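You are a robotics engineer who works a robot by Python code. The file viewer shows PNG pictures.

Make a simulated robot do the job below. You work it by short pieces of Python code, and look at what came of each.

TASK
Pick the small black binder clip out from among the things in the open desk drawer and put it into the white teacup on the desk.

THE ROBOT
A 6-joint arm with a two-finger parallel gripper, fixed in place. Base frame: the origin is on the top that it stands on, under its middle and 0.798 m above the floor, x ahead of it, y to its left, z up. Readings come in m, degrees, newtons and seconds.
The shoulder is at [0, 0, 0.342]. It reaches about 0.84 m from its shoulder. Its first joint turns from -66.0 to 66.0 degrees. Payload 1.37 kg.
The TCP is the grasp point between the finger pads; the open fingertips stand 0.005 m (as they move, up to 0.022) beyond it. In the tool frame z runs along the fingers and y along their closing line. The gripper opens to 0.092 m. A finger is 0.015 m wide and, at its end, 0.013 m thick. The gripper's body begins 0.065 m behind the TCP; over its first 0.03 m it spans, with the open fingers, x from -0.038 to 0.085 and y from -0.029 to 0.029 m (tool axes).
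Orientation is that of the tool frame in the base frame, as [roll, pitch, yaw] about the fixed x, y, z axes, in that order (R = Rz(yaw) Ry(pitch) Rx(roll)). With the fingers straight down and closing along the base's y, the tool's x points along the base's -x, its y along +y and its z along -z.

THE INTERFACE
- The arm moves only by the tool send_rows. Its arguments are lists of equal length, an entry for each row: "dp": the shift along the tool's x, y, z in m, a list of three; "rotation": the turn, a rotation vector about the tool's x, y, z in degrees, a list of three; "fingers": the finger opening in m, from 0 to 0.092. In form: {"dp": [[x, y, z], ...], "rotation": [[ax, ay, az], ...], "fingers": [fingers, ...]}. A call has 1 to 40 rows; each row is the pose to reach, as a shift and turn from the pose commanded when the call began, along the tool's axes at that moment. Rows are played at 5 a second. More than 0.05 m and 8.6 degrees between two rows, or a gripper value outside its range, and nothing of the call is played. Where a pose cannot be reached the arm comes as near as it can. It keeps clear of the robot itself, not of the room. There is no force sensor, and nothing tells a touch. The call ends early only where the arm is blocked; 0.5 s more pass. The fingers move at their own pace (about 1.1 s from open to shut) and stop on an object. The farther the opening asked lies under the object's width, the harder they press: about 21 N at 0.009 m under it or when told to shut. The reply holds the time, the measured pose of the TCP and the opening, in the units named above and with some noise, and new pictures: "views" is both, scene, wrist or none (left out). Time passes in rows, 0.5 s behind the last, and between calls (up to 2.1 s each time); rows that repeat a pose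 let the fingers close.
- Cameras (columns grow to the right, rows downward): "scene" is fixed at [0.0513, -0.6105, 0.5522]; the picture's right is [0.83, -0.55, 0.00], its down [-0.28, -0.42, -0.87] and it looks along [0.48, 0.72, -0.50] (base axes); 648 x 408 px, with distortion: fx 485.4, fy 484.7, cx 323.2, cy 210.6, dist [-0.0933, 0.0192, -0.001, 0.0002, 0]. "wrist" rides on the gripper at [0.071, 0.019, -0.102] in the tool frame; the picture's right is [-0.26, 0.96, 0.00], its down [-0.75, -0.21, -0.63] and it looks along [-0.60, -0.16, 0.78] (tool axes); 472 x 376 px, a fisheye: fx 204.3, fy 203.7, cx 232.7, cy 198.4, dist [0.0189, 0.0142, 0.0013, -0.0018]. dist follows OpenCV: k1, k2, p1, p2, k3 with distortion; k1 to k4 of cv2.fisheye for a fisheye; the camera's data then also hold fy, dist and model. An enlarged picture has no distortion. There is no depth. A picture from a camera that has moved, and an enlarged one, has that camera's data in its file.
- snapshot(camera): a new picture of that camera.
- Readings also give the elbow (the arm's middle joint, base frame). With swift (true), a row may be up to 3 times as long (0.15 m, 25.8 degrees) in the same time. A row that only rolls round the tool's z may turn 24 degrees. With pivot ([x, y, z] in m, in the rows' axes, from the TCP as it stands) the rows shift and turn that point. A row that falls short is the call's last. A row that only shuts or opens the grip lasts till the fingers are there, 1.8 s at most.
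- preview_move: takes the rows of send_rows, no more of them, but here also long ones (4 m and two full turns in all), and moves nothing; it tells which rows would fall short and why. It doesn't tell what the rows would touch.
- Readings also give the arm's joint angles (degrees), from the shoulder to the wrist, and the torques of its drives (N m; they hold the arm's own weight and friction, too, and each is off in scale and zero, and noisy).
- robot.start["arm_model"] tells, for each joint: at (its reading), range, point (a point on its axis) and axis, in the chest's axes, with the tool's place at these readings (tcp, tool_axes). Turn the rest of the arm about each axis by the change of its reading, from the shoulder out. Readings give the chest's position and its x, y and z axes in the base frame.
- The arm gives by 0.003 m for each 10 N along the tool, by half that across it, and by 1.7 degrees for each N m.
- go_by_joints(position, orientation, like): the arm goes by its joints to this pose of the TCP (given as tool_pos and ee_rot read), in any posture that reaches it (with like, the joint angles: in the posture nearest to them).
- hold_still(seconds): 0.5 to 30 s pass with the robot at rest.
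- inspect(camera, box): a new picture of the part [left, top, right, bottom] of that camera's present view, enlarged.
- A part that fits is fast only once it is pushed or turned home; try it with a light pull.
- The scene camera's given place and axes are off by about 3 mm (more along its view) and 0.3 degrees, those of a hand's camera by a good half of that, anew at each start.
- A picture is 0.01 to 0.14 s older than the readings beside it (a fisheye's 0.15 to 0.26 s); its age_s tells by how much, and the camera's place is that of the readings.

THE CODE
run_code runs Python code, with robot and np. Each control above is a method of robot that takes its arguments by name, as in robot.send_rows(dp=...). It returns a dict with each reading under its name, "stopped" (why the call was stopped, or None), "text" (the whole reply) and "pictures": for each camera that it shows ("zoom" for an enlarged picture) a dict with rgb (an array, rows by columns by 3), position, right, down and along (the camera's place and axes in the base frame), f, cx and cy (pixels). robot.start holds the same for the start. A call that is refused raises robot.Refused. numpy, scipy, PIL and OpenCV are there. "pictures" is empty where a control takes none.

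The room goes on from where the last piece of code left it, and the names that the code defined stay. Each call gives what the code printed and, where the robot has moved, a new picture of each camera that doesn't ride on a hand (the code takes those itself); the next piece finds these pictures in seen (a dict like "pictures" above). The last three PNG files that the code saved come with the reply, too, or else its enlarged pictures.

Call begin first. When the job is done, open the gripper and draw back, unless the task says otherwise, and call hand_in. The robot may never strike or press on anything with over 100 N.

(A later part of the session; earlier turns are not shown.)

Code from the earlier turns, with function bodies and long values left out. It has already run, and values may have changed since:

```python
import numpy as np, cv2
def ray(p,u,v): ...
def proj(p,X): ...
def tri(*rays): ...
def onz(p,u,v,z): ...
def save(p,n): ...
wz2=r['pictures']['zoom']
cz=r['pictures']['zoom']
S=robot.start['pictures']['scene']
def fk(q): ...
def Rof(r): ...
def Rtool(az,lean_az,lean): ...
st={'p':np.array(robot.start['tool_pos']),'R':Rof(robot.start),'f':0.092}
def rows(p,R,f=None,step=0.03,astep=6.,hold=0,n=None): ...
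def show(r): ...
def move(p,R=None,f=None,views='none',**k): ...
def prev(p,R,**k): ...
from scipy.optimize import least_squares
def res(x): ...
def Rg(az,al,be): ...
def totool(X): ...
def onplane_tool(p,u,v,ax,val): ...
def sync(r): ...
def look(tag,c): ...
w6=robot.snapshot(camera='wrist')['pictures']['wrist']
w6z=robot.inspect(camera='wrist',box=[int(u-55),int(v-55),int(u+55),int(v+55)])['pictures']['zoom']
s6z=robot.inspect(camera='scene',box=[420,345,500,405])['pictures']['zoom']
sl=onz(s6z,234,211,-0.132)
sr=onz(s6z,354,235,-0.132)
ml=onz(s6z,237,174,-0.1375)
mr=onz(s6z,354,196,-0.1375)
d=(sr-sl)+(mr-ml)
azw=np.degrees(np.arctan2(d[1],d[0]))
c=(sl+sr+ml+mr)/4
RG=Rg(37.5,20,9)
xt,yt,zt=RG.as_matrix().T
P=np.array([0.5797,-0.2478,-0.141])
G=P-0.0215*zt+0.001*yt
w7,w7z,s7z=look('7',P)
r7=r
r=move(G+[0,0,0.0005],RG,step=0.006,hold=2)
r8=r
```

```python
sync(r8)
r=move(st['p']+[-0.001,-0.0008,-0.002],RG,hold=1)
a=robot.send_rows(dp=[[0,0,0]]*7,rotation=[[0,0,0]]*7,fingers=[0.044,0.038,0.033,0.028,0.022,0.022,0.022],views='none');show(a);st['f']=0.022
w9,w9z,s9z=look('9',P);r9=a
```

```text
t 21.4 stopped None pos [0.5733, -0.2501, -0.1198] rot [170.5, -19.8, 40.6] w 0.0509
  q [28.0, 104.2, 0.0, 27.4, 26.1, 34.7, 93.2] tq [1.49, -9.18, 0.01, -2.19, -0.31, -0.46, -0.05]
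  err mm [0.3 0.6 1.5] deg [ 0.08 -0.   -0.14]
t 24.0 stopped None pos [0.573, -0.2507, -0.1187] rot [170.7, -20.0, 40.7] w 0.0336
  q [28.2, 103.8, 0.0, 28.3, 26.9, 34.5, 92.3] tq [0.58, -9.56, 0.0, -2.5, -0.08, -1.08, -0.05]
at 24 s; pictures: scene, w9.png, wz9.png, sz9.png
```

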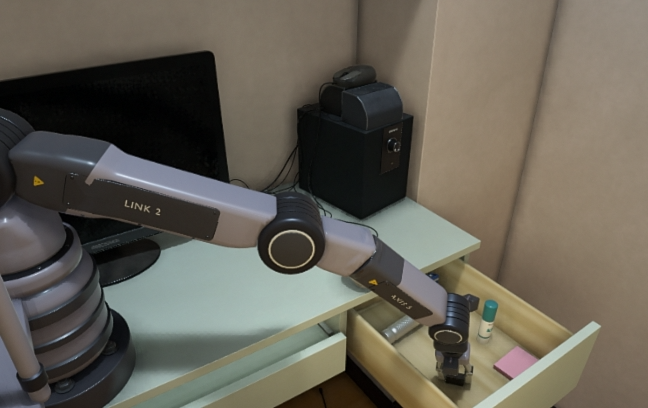

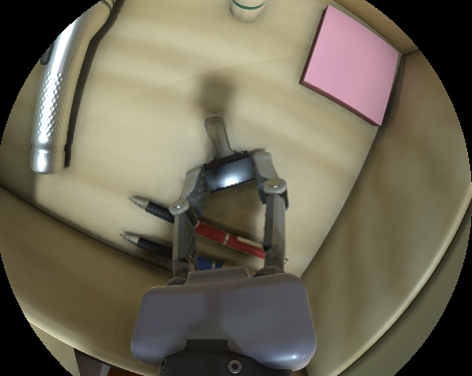

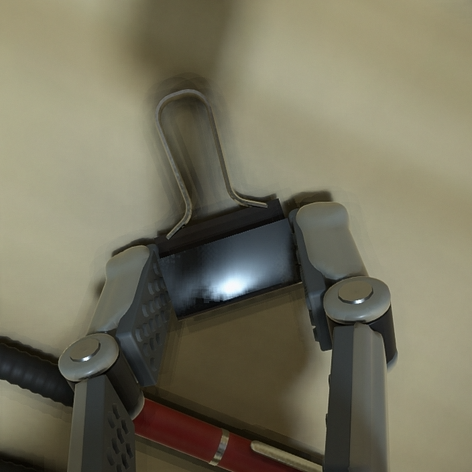

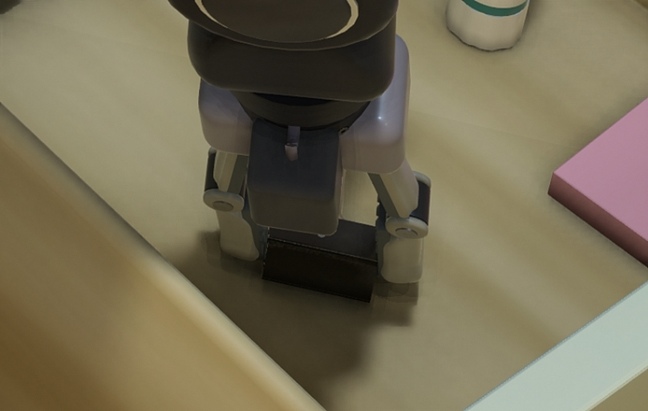

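```python
r=move(st['p']+[-0.002,0,0.012],RG,step=0.004)
r=move(st['p']+[-0.004,0,0.025],RG,step=0.008,hold=1)
w10,w10z,s10z=look('10',st['p']+0.02*zt);r10=r
```

```text
t 25.2 stopped None pos [0.5708, -0.2499, -0.1099] rot [170.2, -20.0, 40.8] w 0.0336
  q [28.3, 100.3, 0.0, 35.0, 29.2, 31.3, 89.3] tq [-0.1, -11.24, 0.05, -2.6, 0.08, -0.17, 0.06]
  err mm [-0.2  0.8 -0.6] deg [ 0.   -0.34 -0.04]
t 26.5 stopped None pos [0.5661, -0.251, -0.0842] rot [170.2, -20.0, 40.8] w 0.0336
  q [28.5, 93.8, 0.0, 45.2, 32.8, 28.1, 85.1] tq [-0.08, -11.3, 0.01, -2.36, 0.07, -0.16, 0.03]
  err mm [-0.9 -0.3  0.1] deg [ 0.   -0.34 -0.04]
at 27 s; pictures: scene, w10.png, wz10.png, sz10.png
```

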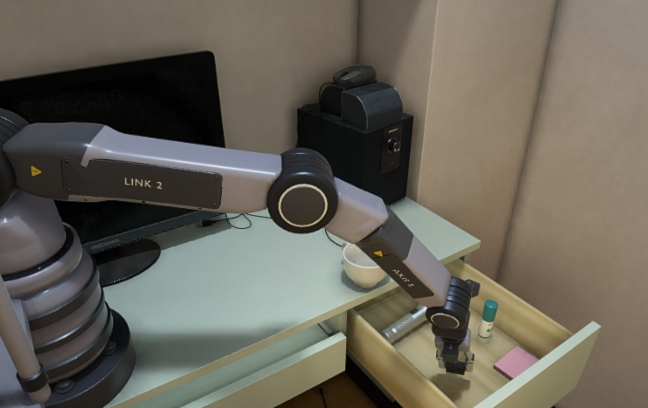

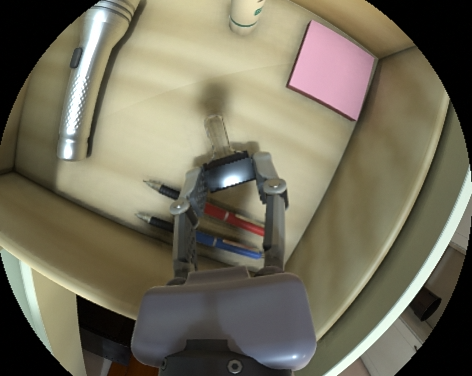

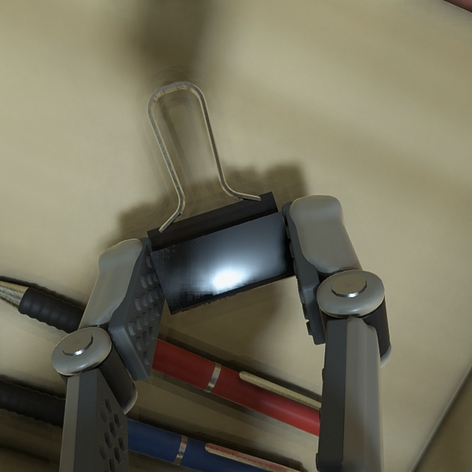

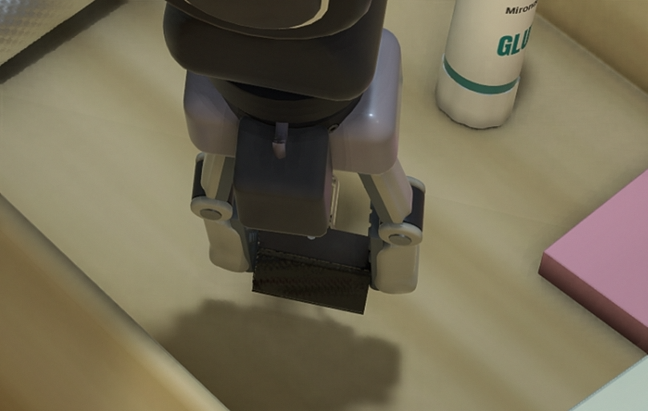

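```python
r=move([0.55,-0.24,0.05],RG,step=0.02)
r=move([0.53,-0.2,0.14],Rg(30,15,5),step=0.02,astep=3,hold=1)
w11=robot.snapshot(camera='wrist')['pictures']['wrist'];save(w11,'w11.png')
r=move([0.50,-0.085,0.14],Rg(20,5,3),step=0.02,astep=3,hold=2)
r12=robot.hold_still(seconds=0.5)
w12=robot.snapshot(camera='wrist')['pictures']['wrist'];save(w12,'w12.png')
u,v=proj(w12,[0.503,-0.07,0.06])
w12z=robot.inspect(camera='wrist',box=[int(u-85),int(v-85),int(u+85),int(v+85)])['pictures']['zoom'];save(w12z,'w12z.png')
s12z=robot.inspect(camera='scene',box=[290,185,450,300])['pictures']['zoom'];save(s12z,'s12z.png')
```

```text
t 28.4 stopped None pos [0.5491, -0.2413, 0.0487] rot [170.6, -19.9, 40.7] w 0.0336
  q [28.4, 70.4, 0.0, 71.7, 35.7, 25.9, 81.8] tq [-0.04, -10.68, 0.03, -2.12, 0.19, -0.26, -0.05]
  err mm [-0.9 -1.3 -1.3] deg [ 0.22 -0.02 -0.  ]
t 30.0 stopped None pos [0.528, -0.1995, 0.1389] rot [174.5, -15.1, 31.3] w 0.0336
  q [23.9, 55.7, 0.0, 83.3, 19.2, 29.2, 109.7] tq [-0.18, -9.79, 0.02, -2.63, 0.07, -0.13, 0.0]
  err mm [-2.   0.5 -1.1] deg [-0.19 -0.3  -0.12]
t 31.7 stopped None pos [0.4989, -0.0844, 0.1392] rot [177.2, -5.2, 20.2] w 0.0336
  q [9.7, 51.0, 0.0, 93.6, 0.4, 29.5, 149.9] tq [0.39, -9.26, 0.05, -2.4, 0.06, -0.12, -0.04]
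  err mm [-1.1  0.6 -0.8] deg [ 0.27 -0.12 -0.04]
at 32 s; pictures: scene, w12.png, w12z.png, s12z.png
```

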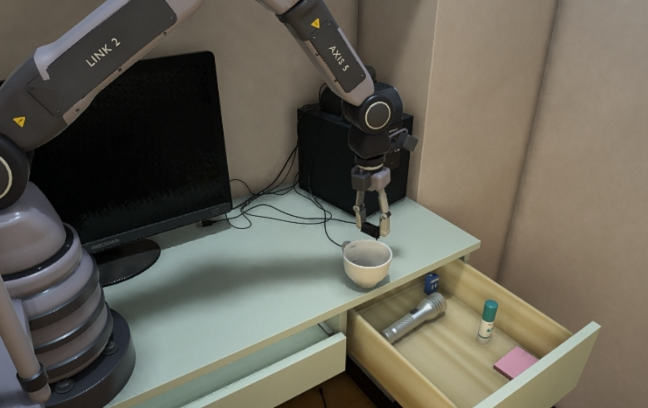

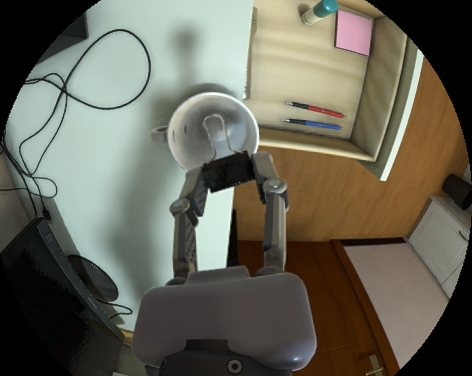

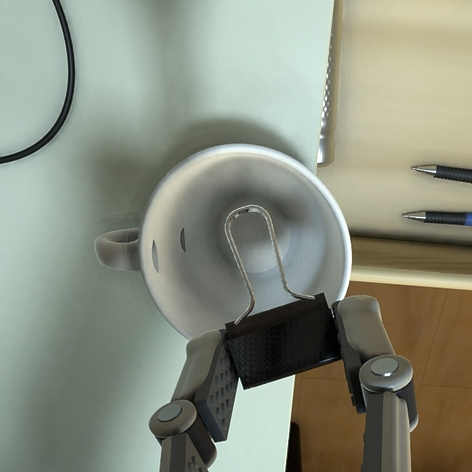

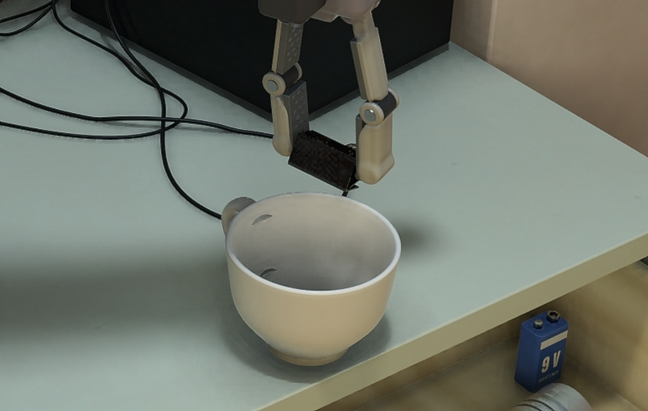

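```python
rim={'cz':(cz,[(177,152),(439,160),(305,78),(318,231),(230,214),(405,210),(400,104),(215,100)]),
 'w12z':(w12z,[(141,250),(238,147),(349,255),(165,183),(315,180),(160,307),(343,290)]),
 's12z':(s12z,[(228,243),(399,246),(315,194),(320,293),(260,281),(375,280)])}
s=least_squares(res,[0.5,-0.07,0.06,0.045]);print(s.x,np.round(s.fun,4));cup=s.x
Rm=Rof(r12);pm=np.array(r12['tool_pos'])
# profile from silhouette
for u,v in[(178,200),(186,245),(205,277),(240,312),(252,330),(436,200),(426,245),(403,283),(365,315),(355,330)]:
    o,d=ray(cz,u,v);t=((cup[:2]-o[:2])@d[:2])/(d[:2]@d[:2]);X=o+t*d
    print((u,v),'r',np.hypot(*(X[:2]-cup[:2])).round(4),'z',X[2].round(4))
print('bottom centre',tri(ray(w12z,255,236),ray(wz2,327,190)), tri(ray(w12z,255,236),(np.r_[cup[:2],0],np.array([0,0,1.]))))
for n,a,b in[('spineL top',(244,388),(297,134)),('spineR top',(340,358),(354,158))]:
    X,e=tri(ray(w12z,*a),ray(s12z,*b));print(n,totool(X).round(4),e)
for zz in(0.025,0.03,0.035,0.04):print('tip',onplane_tool(w12z,247,207,2,zz),onplane_tool(w12z,225,324,2,zz-0.012),onplane_tool(w12z,325,293,2,zz-0.008))
g=robot.inspect(camera='scene',box=[345,200,405,255])['pictures']['zoom'];save(g,'g.png')
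```

```text
[ 0.50660778 -0.06650712  0.05771032  0.0429773 ] [-0.0003 -0.0005  0.0009 -0.0003  0.0004 -0.0006  0.0004 -0.0011  0.0004
  0.0003  0.0004 -0.0001 -0.0002  0.0001  0.0001 -0.0005 -0.0001 -0.0002
  0.0002  0.0008 -0.0002]
(178, 200) r 0.0419 z 0.0369
(186, 245) r 0.0389 z 0.0184
(205, 277) r 0.0322 z 0.005
(240, 312) r 0.0199 z -0.0095
(252, 330) r 0.0156 z -0.0171
(436, 200) r 0.0425 z 0.0437
(426, 245) r 0.0405 z 0.0251
(403, 283) r 0.034 z 0.0083
(365, 315) r 0.0222 z -0.007
(355, 330) r 0.0192 z -0.0138
bottom centre (array([ 0.5063563 , -0.06955046,  0.00329533]), [0.0017531532341531228, 0.0017531532341531356]) (array([ 0.50650399, -0.06717205,  0.00424661]), [0.0006729844345002386, 0.0006729844345002503])
spineL top [-0.0052 -0.0168  0.0093] [0.00023489079575098274, 0.00023489079575100634]
spineR top [-0.0047  0.0139  0.0132] [0.00024905958107772786, 0.000249059581077637]
tip [ 0.0413 -0.0015  0.025 ] [ 0.0155 -0.0159  0.013 ] [0.0154 0.0137 0.017 ]
tip [ 0.0401 -0.0023  0.03  ] [ 0.013  -0.0175  0.018 ] [0.013  0.0135 0.022 ]
tip [ 0.0389 -0.0031  0.035 ] [ 0.0106 -0.019   0.023 ] [0.0106 0.0133 0.027 ]
tip [ 0.0377 -0.0039  0.04  ] [ 0.0081 -0.0205  0.028 ] [0.0083 0.013  0.032 ]
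at 32 s; pictures: g.png
```

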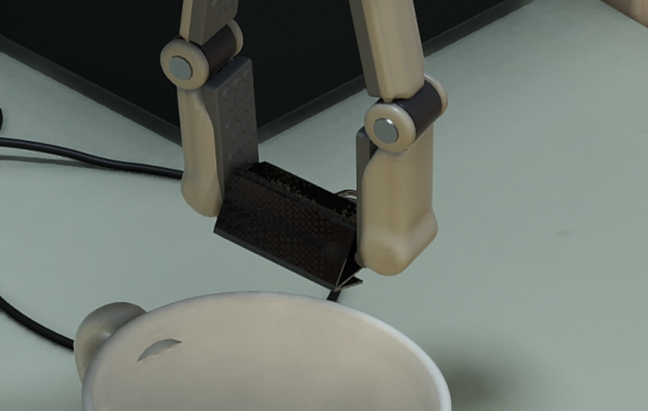

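```python
print('speaker corner',onz(S,361,218,0),onz(S,406,197,0))
RC=Rg(20,-8,0);xt,yt,zt=RC.as_matrix().T
fw=np.array([np.cos(np.radians(20)),np.sin(np.radians(20)),0])
def tcp_for(ztip): return np.r_[cup[:2],ztip]-0.007*fw-0.021*zt+0.0015*yt
sync(r12)
prev(tcp_for(0.043),RC)
r=move(tcp_for(0.105),RC,step=0.01,astep=3,hold=1)
sync(r)
r=move(tcp_for(0.075),RC,step=0.008,hold=2)
r13=robot.hold_still(seconds=0.5);show(r13)
def lookcup(tag):
    w=robot.snapshot(camera='wrist')['pictures']['wrist']
    u,v=proj(w,np.r_[cup[:2],0.05])
    wz=robot.inspect(camera='wrist',box=[int(u-90),int(v-90),int(u+90),int(v+90)])['pictures']['zoom'];save(wz,'wz'+tag+'.png')
    sz=robot.inspect(camera='scene',box=[305,212,435,297])['pictures']['zoom'];save(sz,'sz'+tag+'.png')
    return w,wz,sz
w13,w13z,s13z=lookcup('13')
```

```text
speaker corner [0.6314691 0.1111449 0.       ] [0.78106616 0.12927186 0.        ]
every row is in reach
t 33.5 stopped None pos [0.504, -0.0686, 0.1269] rot [179.8, 8.2, 20.1] w 0.0336
  q [6.4, 58.0, 0.0, 79.5, -5.0, 49.8, 156.9] tq [0.16, -10.27, 0.02, -2.23, -0.09, 0.12, 0.03]
  err mm [0.7 0.7 1.1] deg [-0.25  0.12  0.13]
t 34.9 stopped None pos [0.5022, -0.0715, 0.0943] rot [179.7, 8.1, 19.8] w 0.0336
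  q [6.5, 61.6, 0.0, 79.1, -5.1, 46.5, 157.4] tq [0.03, -9.91, -0.02, -2.4, 0.01, 0.19, 0.04]
  err mm [-1.1 -2.2 -1.5] deg [-0.31 -0.01 -0.16]
t 35.4 stopped None pos [0.5022, -0.0714, 0.0943] rot [179.8, 8.1, 19.5] w 0.0336
  q [6.5, 61.6, 0.0, 79.1, -5.1, 46.6, 157.6] tq [-0.07, -10.27, -0.02, -2.19, -0.07, 0.07, 0.02]
at 35 s; pictures: scene, wz13.png, sz13.png
```

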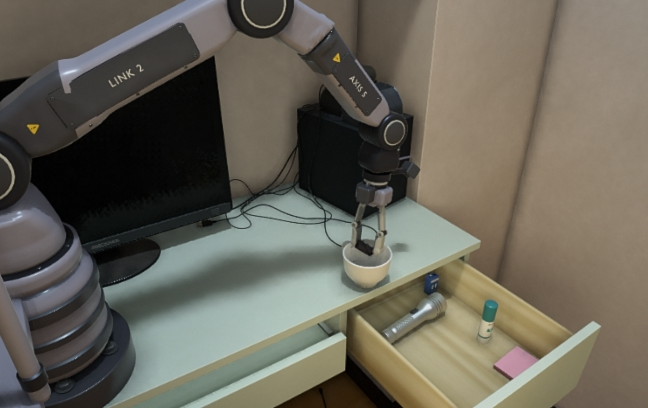

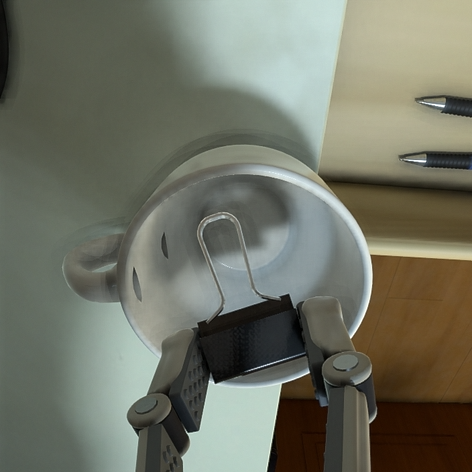

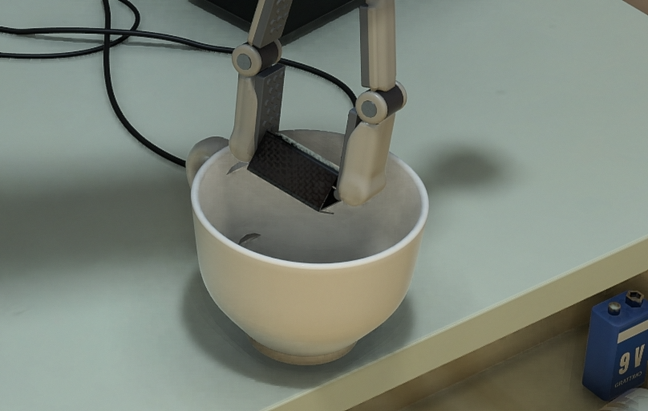

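```python
rim={'w13z':(w13z,[(122,265),(245,169),(369,270),(168,190),(325,191),(150,342),(355,328),(262,385)])}
s=least_squares(lambda x:res(np.r_[x[:2],0.0577,x[2]]),[0.5,-0.07,0.045]);print(s.x,np.round(s.fun,4))
rim['s']=(s13z,[(193,195),(427,202),(318,266),(240,252),(400,242),(402,162)])
s=least_squares(res,[0.5,-0.07,0.06,0.045]);print(s.x,np.round(s.fun,4))
Rm=Rof(r13);pm=np.array(r13['tool_pos'])
for n,pt in [('L',[-0.0075,-0.0315,0.021]),('L',[0.0075,-0.0315,0.021]),('R',[-0.0075,0.0285,0.021]),('R',[0.0075,0.0285,0.021]),('tip',[0.038,-0.003,0.037])]:
    X=pm+Rm.apply(pt);print(n,X.round(4),np.hypot(*(X[:2]-s.x[:2])).round(4),proj(w13z,X).round(),proj(s13z,X).round())
```

```text
[ 0.50244877 -0.06826166  0.04415137] [ 0.0003 -0.0003 -0.0004  0.0005  0.0002 -0.0009 -0.0001  0.0007]
[ 0.50418932 -0.06822302  0.06018429  0.04320879] [ 0.0005 -0.0003 -0.0005  0.0006  0.0002 -0.0007 -0.0001  0.0009 -0.0011
  0.0005  0.0001  0.0008 -0.0008 -0.0001]
L [ 0.4819 -0.0452  0.0745] 0.032 [183. 370.] [223. 153.]
L [ 0.4959 -0.0403  0.0723] 0.0291 [167. 336.] [245. 139.]
R [ 0.502  -0.1018  0.0747] 0.0336 [346. 333.] [363. 209.]
R [ 0.516  -0.0968  0.0726] 0.0309 [340. 293.] [384. 195.]
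tip [ 0.5318 -0.0579  0.0523] 0.0295 [221. 210.] [347. 176.]
at 35 s; pictures: none, as the robot has not moved
```

```python
sync(r13)
T=st['p']+[0,0.001,-0.028]
r=move(T+[0,0,0.012],st['R'],step=0.005,hold=1)
sync(r)
r=move(T,st['R'],step=0.004,hold=2)
w14,w14z,s14z=lookcup('14');r14=r
```

```text
t 36.5 stopped None pos [0.5033, -0.0688, 0.0787] rot [179.8, 8.1, 19.5] w 0.0336
  q [6.5, 63.6, 0.0, 78.4, -5.2, 45.3, 157.8] tq [-0.24, -10.4, 0.0, -2.23, -0.06, -0.03, 0.06]
  err mm [1.1 1.6 0.4] deg [0. 0. 0.]
t 37.8 stopped None pos [0.5011, -0.0711, 0.066] rot [179.8, 8.1, 19.5] w 0.0336
  q [6.6, 65.1, 0.0, 78.2, -5.4, 44.1, 157.9] tq [-0.37, -10.27, 0.03, -2.27, -0.07, 0.02, 0.07]
  err mm [-1.1 -0.7 -0.3] deg [0. 0. 0.]
at 38 s; pictures: scene, wz14.png, sz14.png
```

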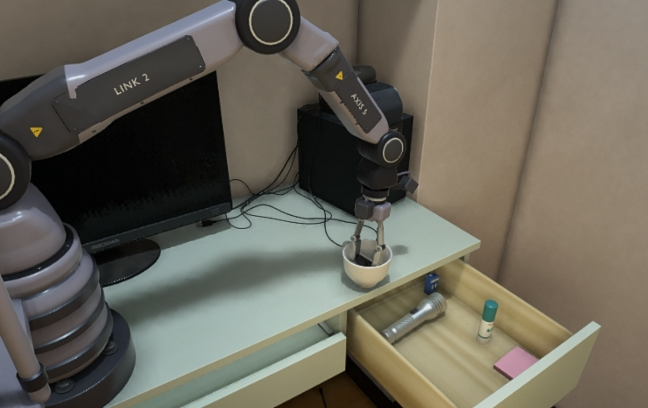

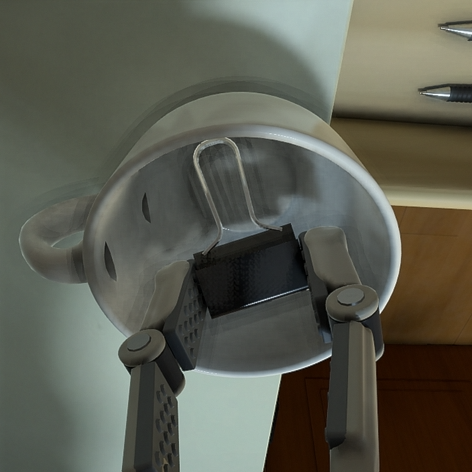

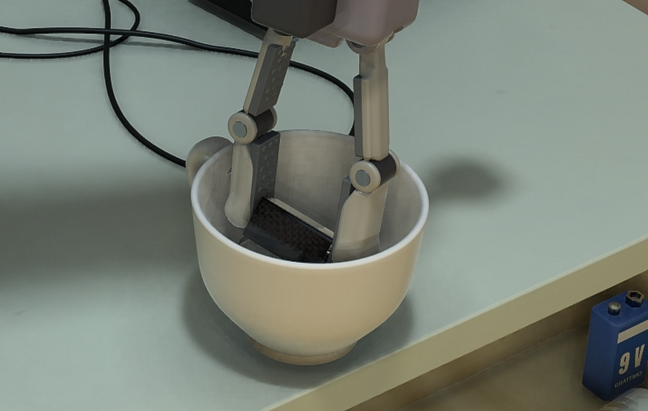

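```python
sync(r14)
r=move(st['p']+[0.0003,0.001,-0.002],st['R'],hold=1)
a=robot.send_rows(dp=[[0,0,0]]*6,rotation=[[0,0,0]]*6,fingers=[0.031,0.035,0.0395,0.0395,0.0395,0.0395],views='none');show(a);st['f']=0.0395
r15=robot.hold_still(seconds=1.0);show(r15)
w15,w15z,s15z=lookcup('15')
```

```text
t 38.4 stopped None pos [0.5021, -0.0701, 0.0652] rot [179.8, 8.1, 19.5] w 0.0336
  q [6.5, 65.3, 0.0, 77.9, -5.3, 44.0, 158.0] tq [-0.1, -10.21, 0.02, -2.01, -0.06, -0.02, 0.02]
  err mm [0.7 0.  1.2] deg [0. 0. 0.]
t 40.2 stopped None pos [0.5021, -0.0701, 0.0651] rot [179.8, 8.1, 19.5] w 0.0392
  q [6.5, 65.3, 0.0, 77.9, -5.3, 44.0, 158.0] tq [-0.09, -10.37, 0.02, -2.06, -0.06, 0.05, 0.02]
t 41.2 stopped None pos [0.5021, -0.0701, 0.0651] rot [179.8, 8.1, 19.5] w 0.0392
  q [6.5, 65.3, 0.0, 77.9, -5.3, 44.0, 158.0] tq [-0.08, -10.31, 0.01, -2.07, -0.06, 0.07, 0.02]
at 41 s; pictures: scene, wz15.png, sz15.png
```

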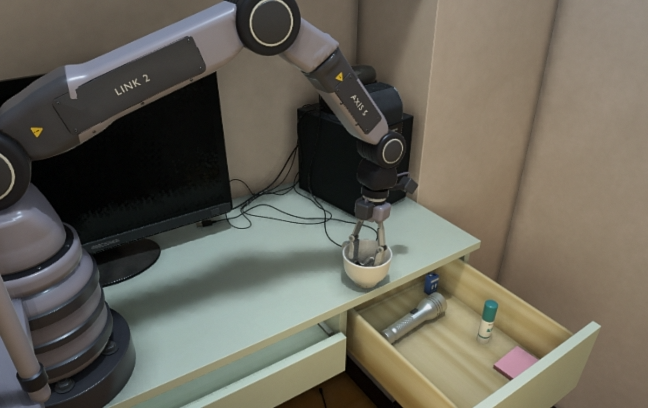

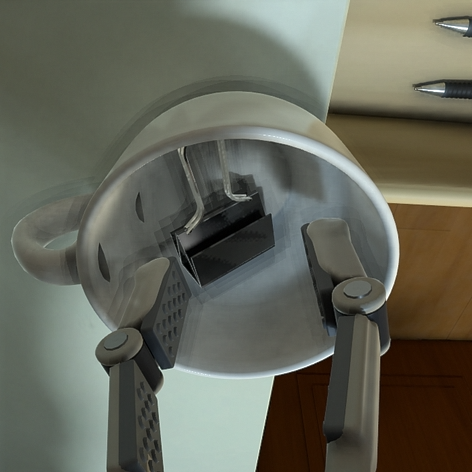

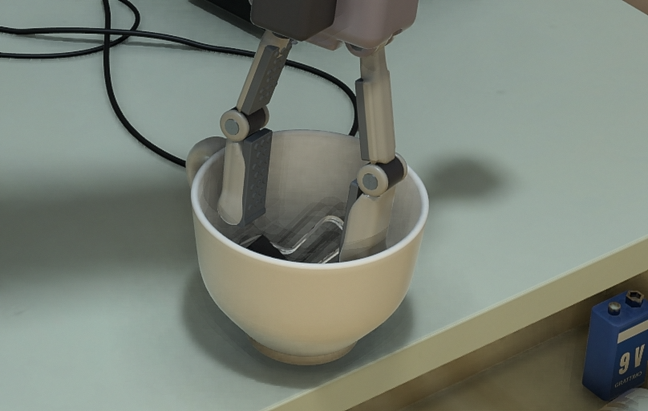

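```python
r=move(st['p']+[0,0,0.04],st['R'],step=0.008)
r=move([0.5,-0.075,0.16],Rg(20,3,0),step=0.015,astep=3)
r=move([0.48,-0.10,0.22],Rg(20,10,0),f=0.092,step=0.015,hold=2)
r=robot.hold_still(seconds=2);show(r)
w16=robot.snapshot(camera='wrist')['pictures']['wrist']
u,v=proj(w16,np.r_[cup[:2],0.04])
save(robot.inspect(camera='wrist',box=[int(u-50),int(v-50),int(u+50),int(v+50)])['pictures']['zoom'],'f1.png')
f2=robot.inspect(camera='scene',box=[330,225,620,408])['pictures']['zoom'];save(f2,'f2.png')
save(w16,'f3.png')
```

```text
t 42.6 stopped None pos [0.5033, -0.0706, 0.1049] rot [179.8, 8.0, 19.5] w 0.0392
  q [6.6, 60.4, 0.0, 79.7, -5.1, 47.2, 157.5] tq [-0.04, -10.01, -0.03, -2.24, -0.07, 0.13, -0.01]
  err mm [ 1.9 -0.5  0.9] deg [ 0.03 -0.09  0.  ]
t 43.8 stopped None pos [0.5019, -0.0751, 0.1619] rot [-179.8, -3.2, 20.1] w 0.0392
  q [9.2, 49.6, 0.0, 90.3, 3.0, 37.4, 148.4] tq [-0.04, -9.11, 0.04, -2.29, -0.02, -0.06, 0.01]
  err mm [ 1.9 -0.1  1.9] deg [ 0.26 -0.12  0.11]
t 45.3 stopped None pos [0.4813, -0.1, 0.2202] rot [-180.0, -10.2, 20.1] w 0.0916
  q [14.1, 39.4, 0.0, 98.5, 10.2, 34.1, 137.8] tq [-0.22, -8.16, 0.04, -2.61, -0.06, -0.11, 0.08]
  err mm [1.3 0.  0.2] deg [ 0.07 -0.19  0.1 ]
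t 47.3 stopped None pos [0.4815, -0.0999, 0.2201] rot [-180.0, -10.1, 20.2] w 0.0916
  q [14.0, 39.5, 0.0, 98.4, 10.1, 34.1, 137.9] tq [-0.1, -8.52, 0.02, -2.41, 0.01, -0.2, 0.02]
at 47 s; pictures: scene, f1.png, f2.png, f3.png
```

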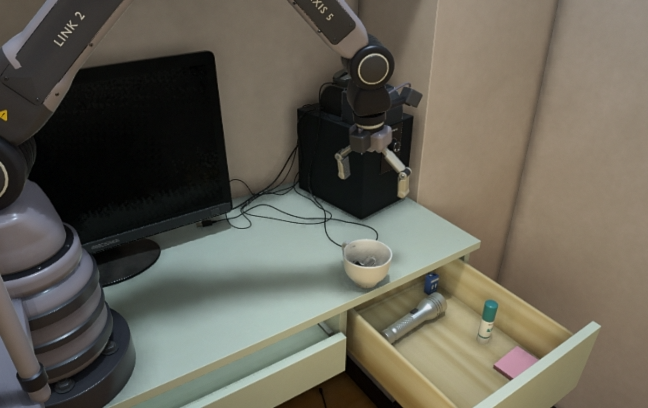

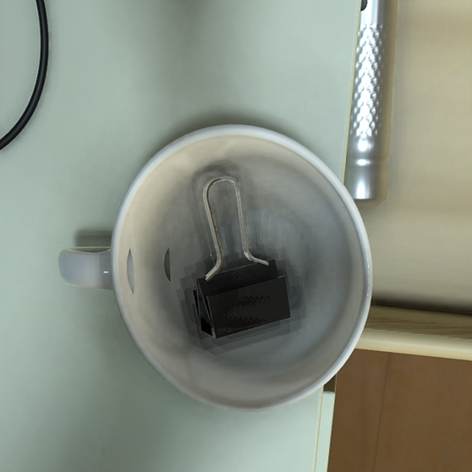

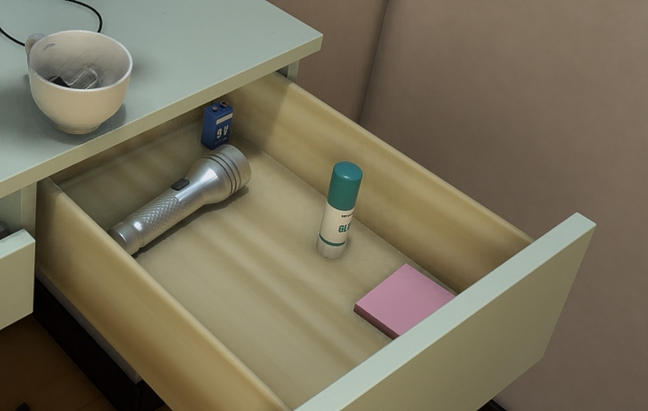

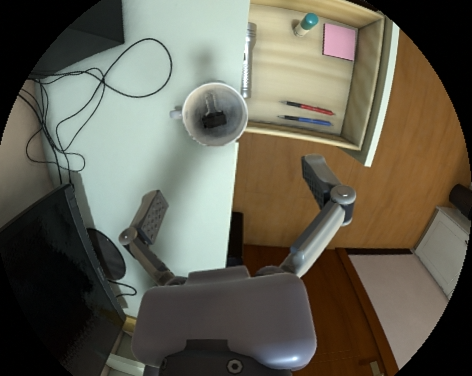

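```python
box=[int(u-50),int(v-50),int(u+50),int(v+50)]
a1=robot.inspect(camera='wrist',box=box)['pictures']['zoom']
robot.hold_still(seconds=4)
a2=robot.inspect(camera='wrist',box=box)['pictures']['zoom'];save(a2,'e1.png')
b2=robot.inspect(camera='scene',box=[320,225,420,300])['pictures']['zoom'];save(b2,'e2.png')
print('change',np.abs(cv2.GaussianBlur(a1['rgb'],(7,7),0).astype(int)-cv2.GaussianBlur(a2['rgb'],(7,7),0)).max())
print('handle tip',tri(ray(a2,222,179),ray(f2,91,67)))
print('pens',[onz(w16,a,b,-0.142).round(3) for a,b in[(281,103),(334,113),(277,117),(333,124)]])
```

```text
change 20
handle tip (array([ 0.53306035, -0.05367931,  0.03146291]), [0.001933075934870699, 0.0019330759348706514])
pens [array([ 0.529, -0.188, -0.142]), array([ 0.53 , -0.319, -0.142]), array([ 0.495, -0.184, -0.142]), array([ 0.503, -0.323, -0.142])]
at 51 s; pictures: scene, e1.png, e2.png
```

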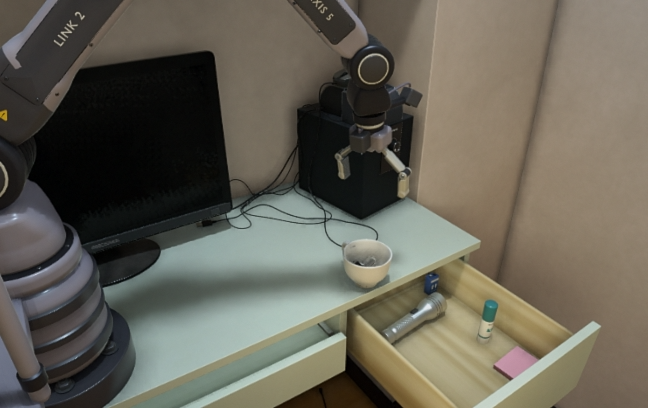

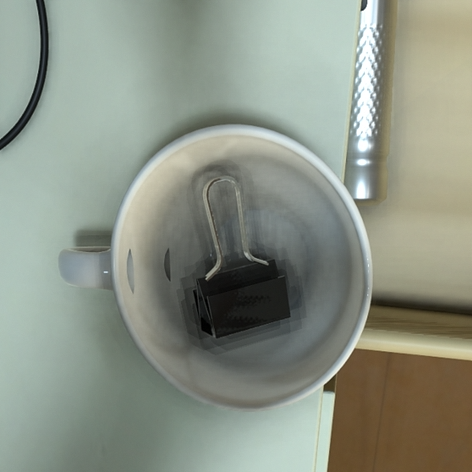

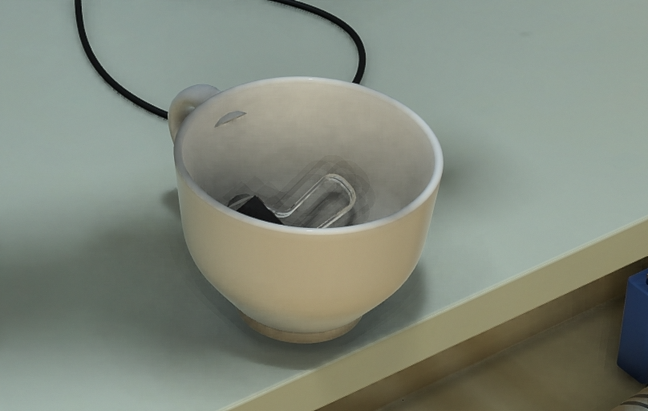

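Request:
hand_in()

```text
Handed in.
```

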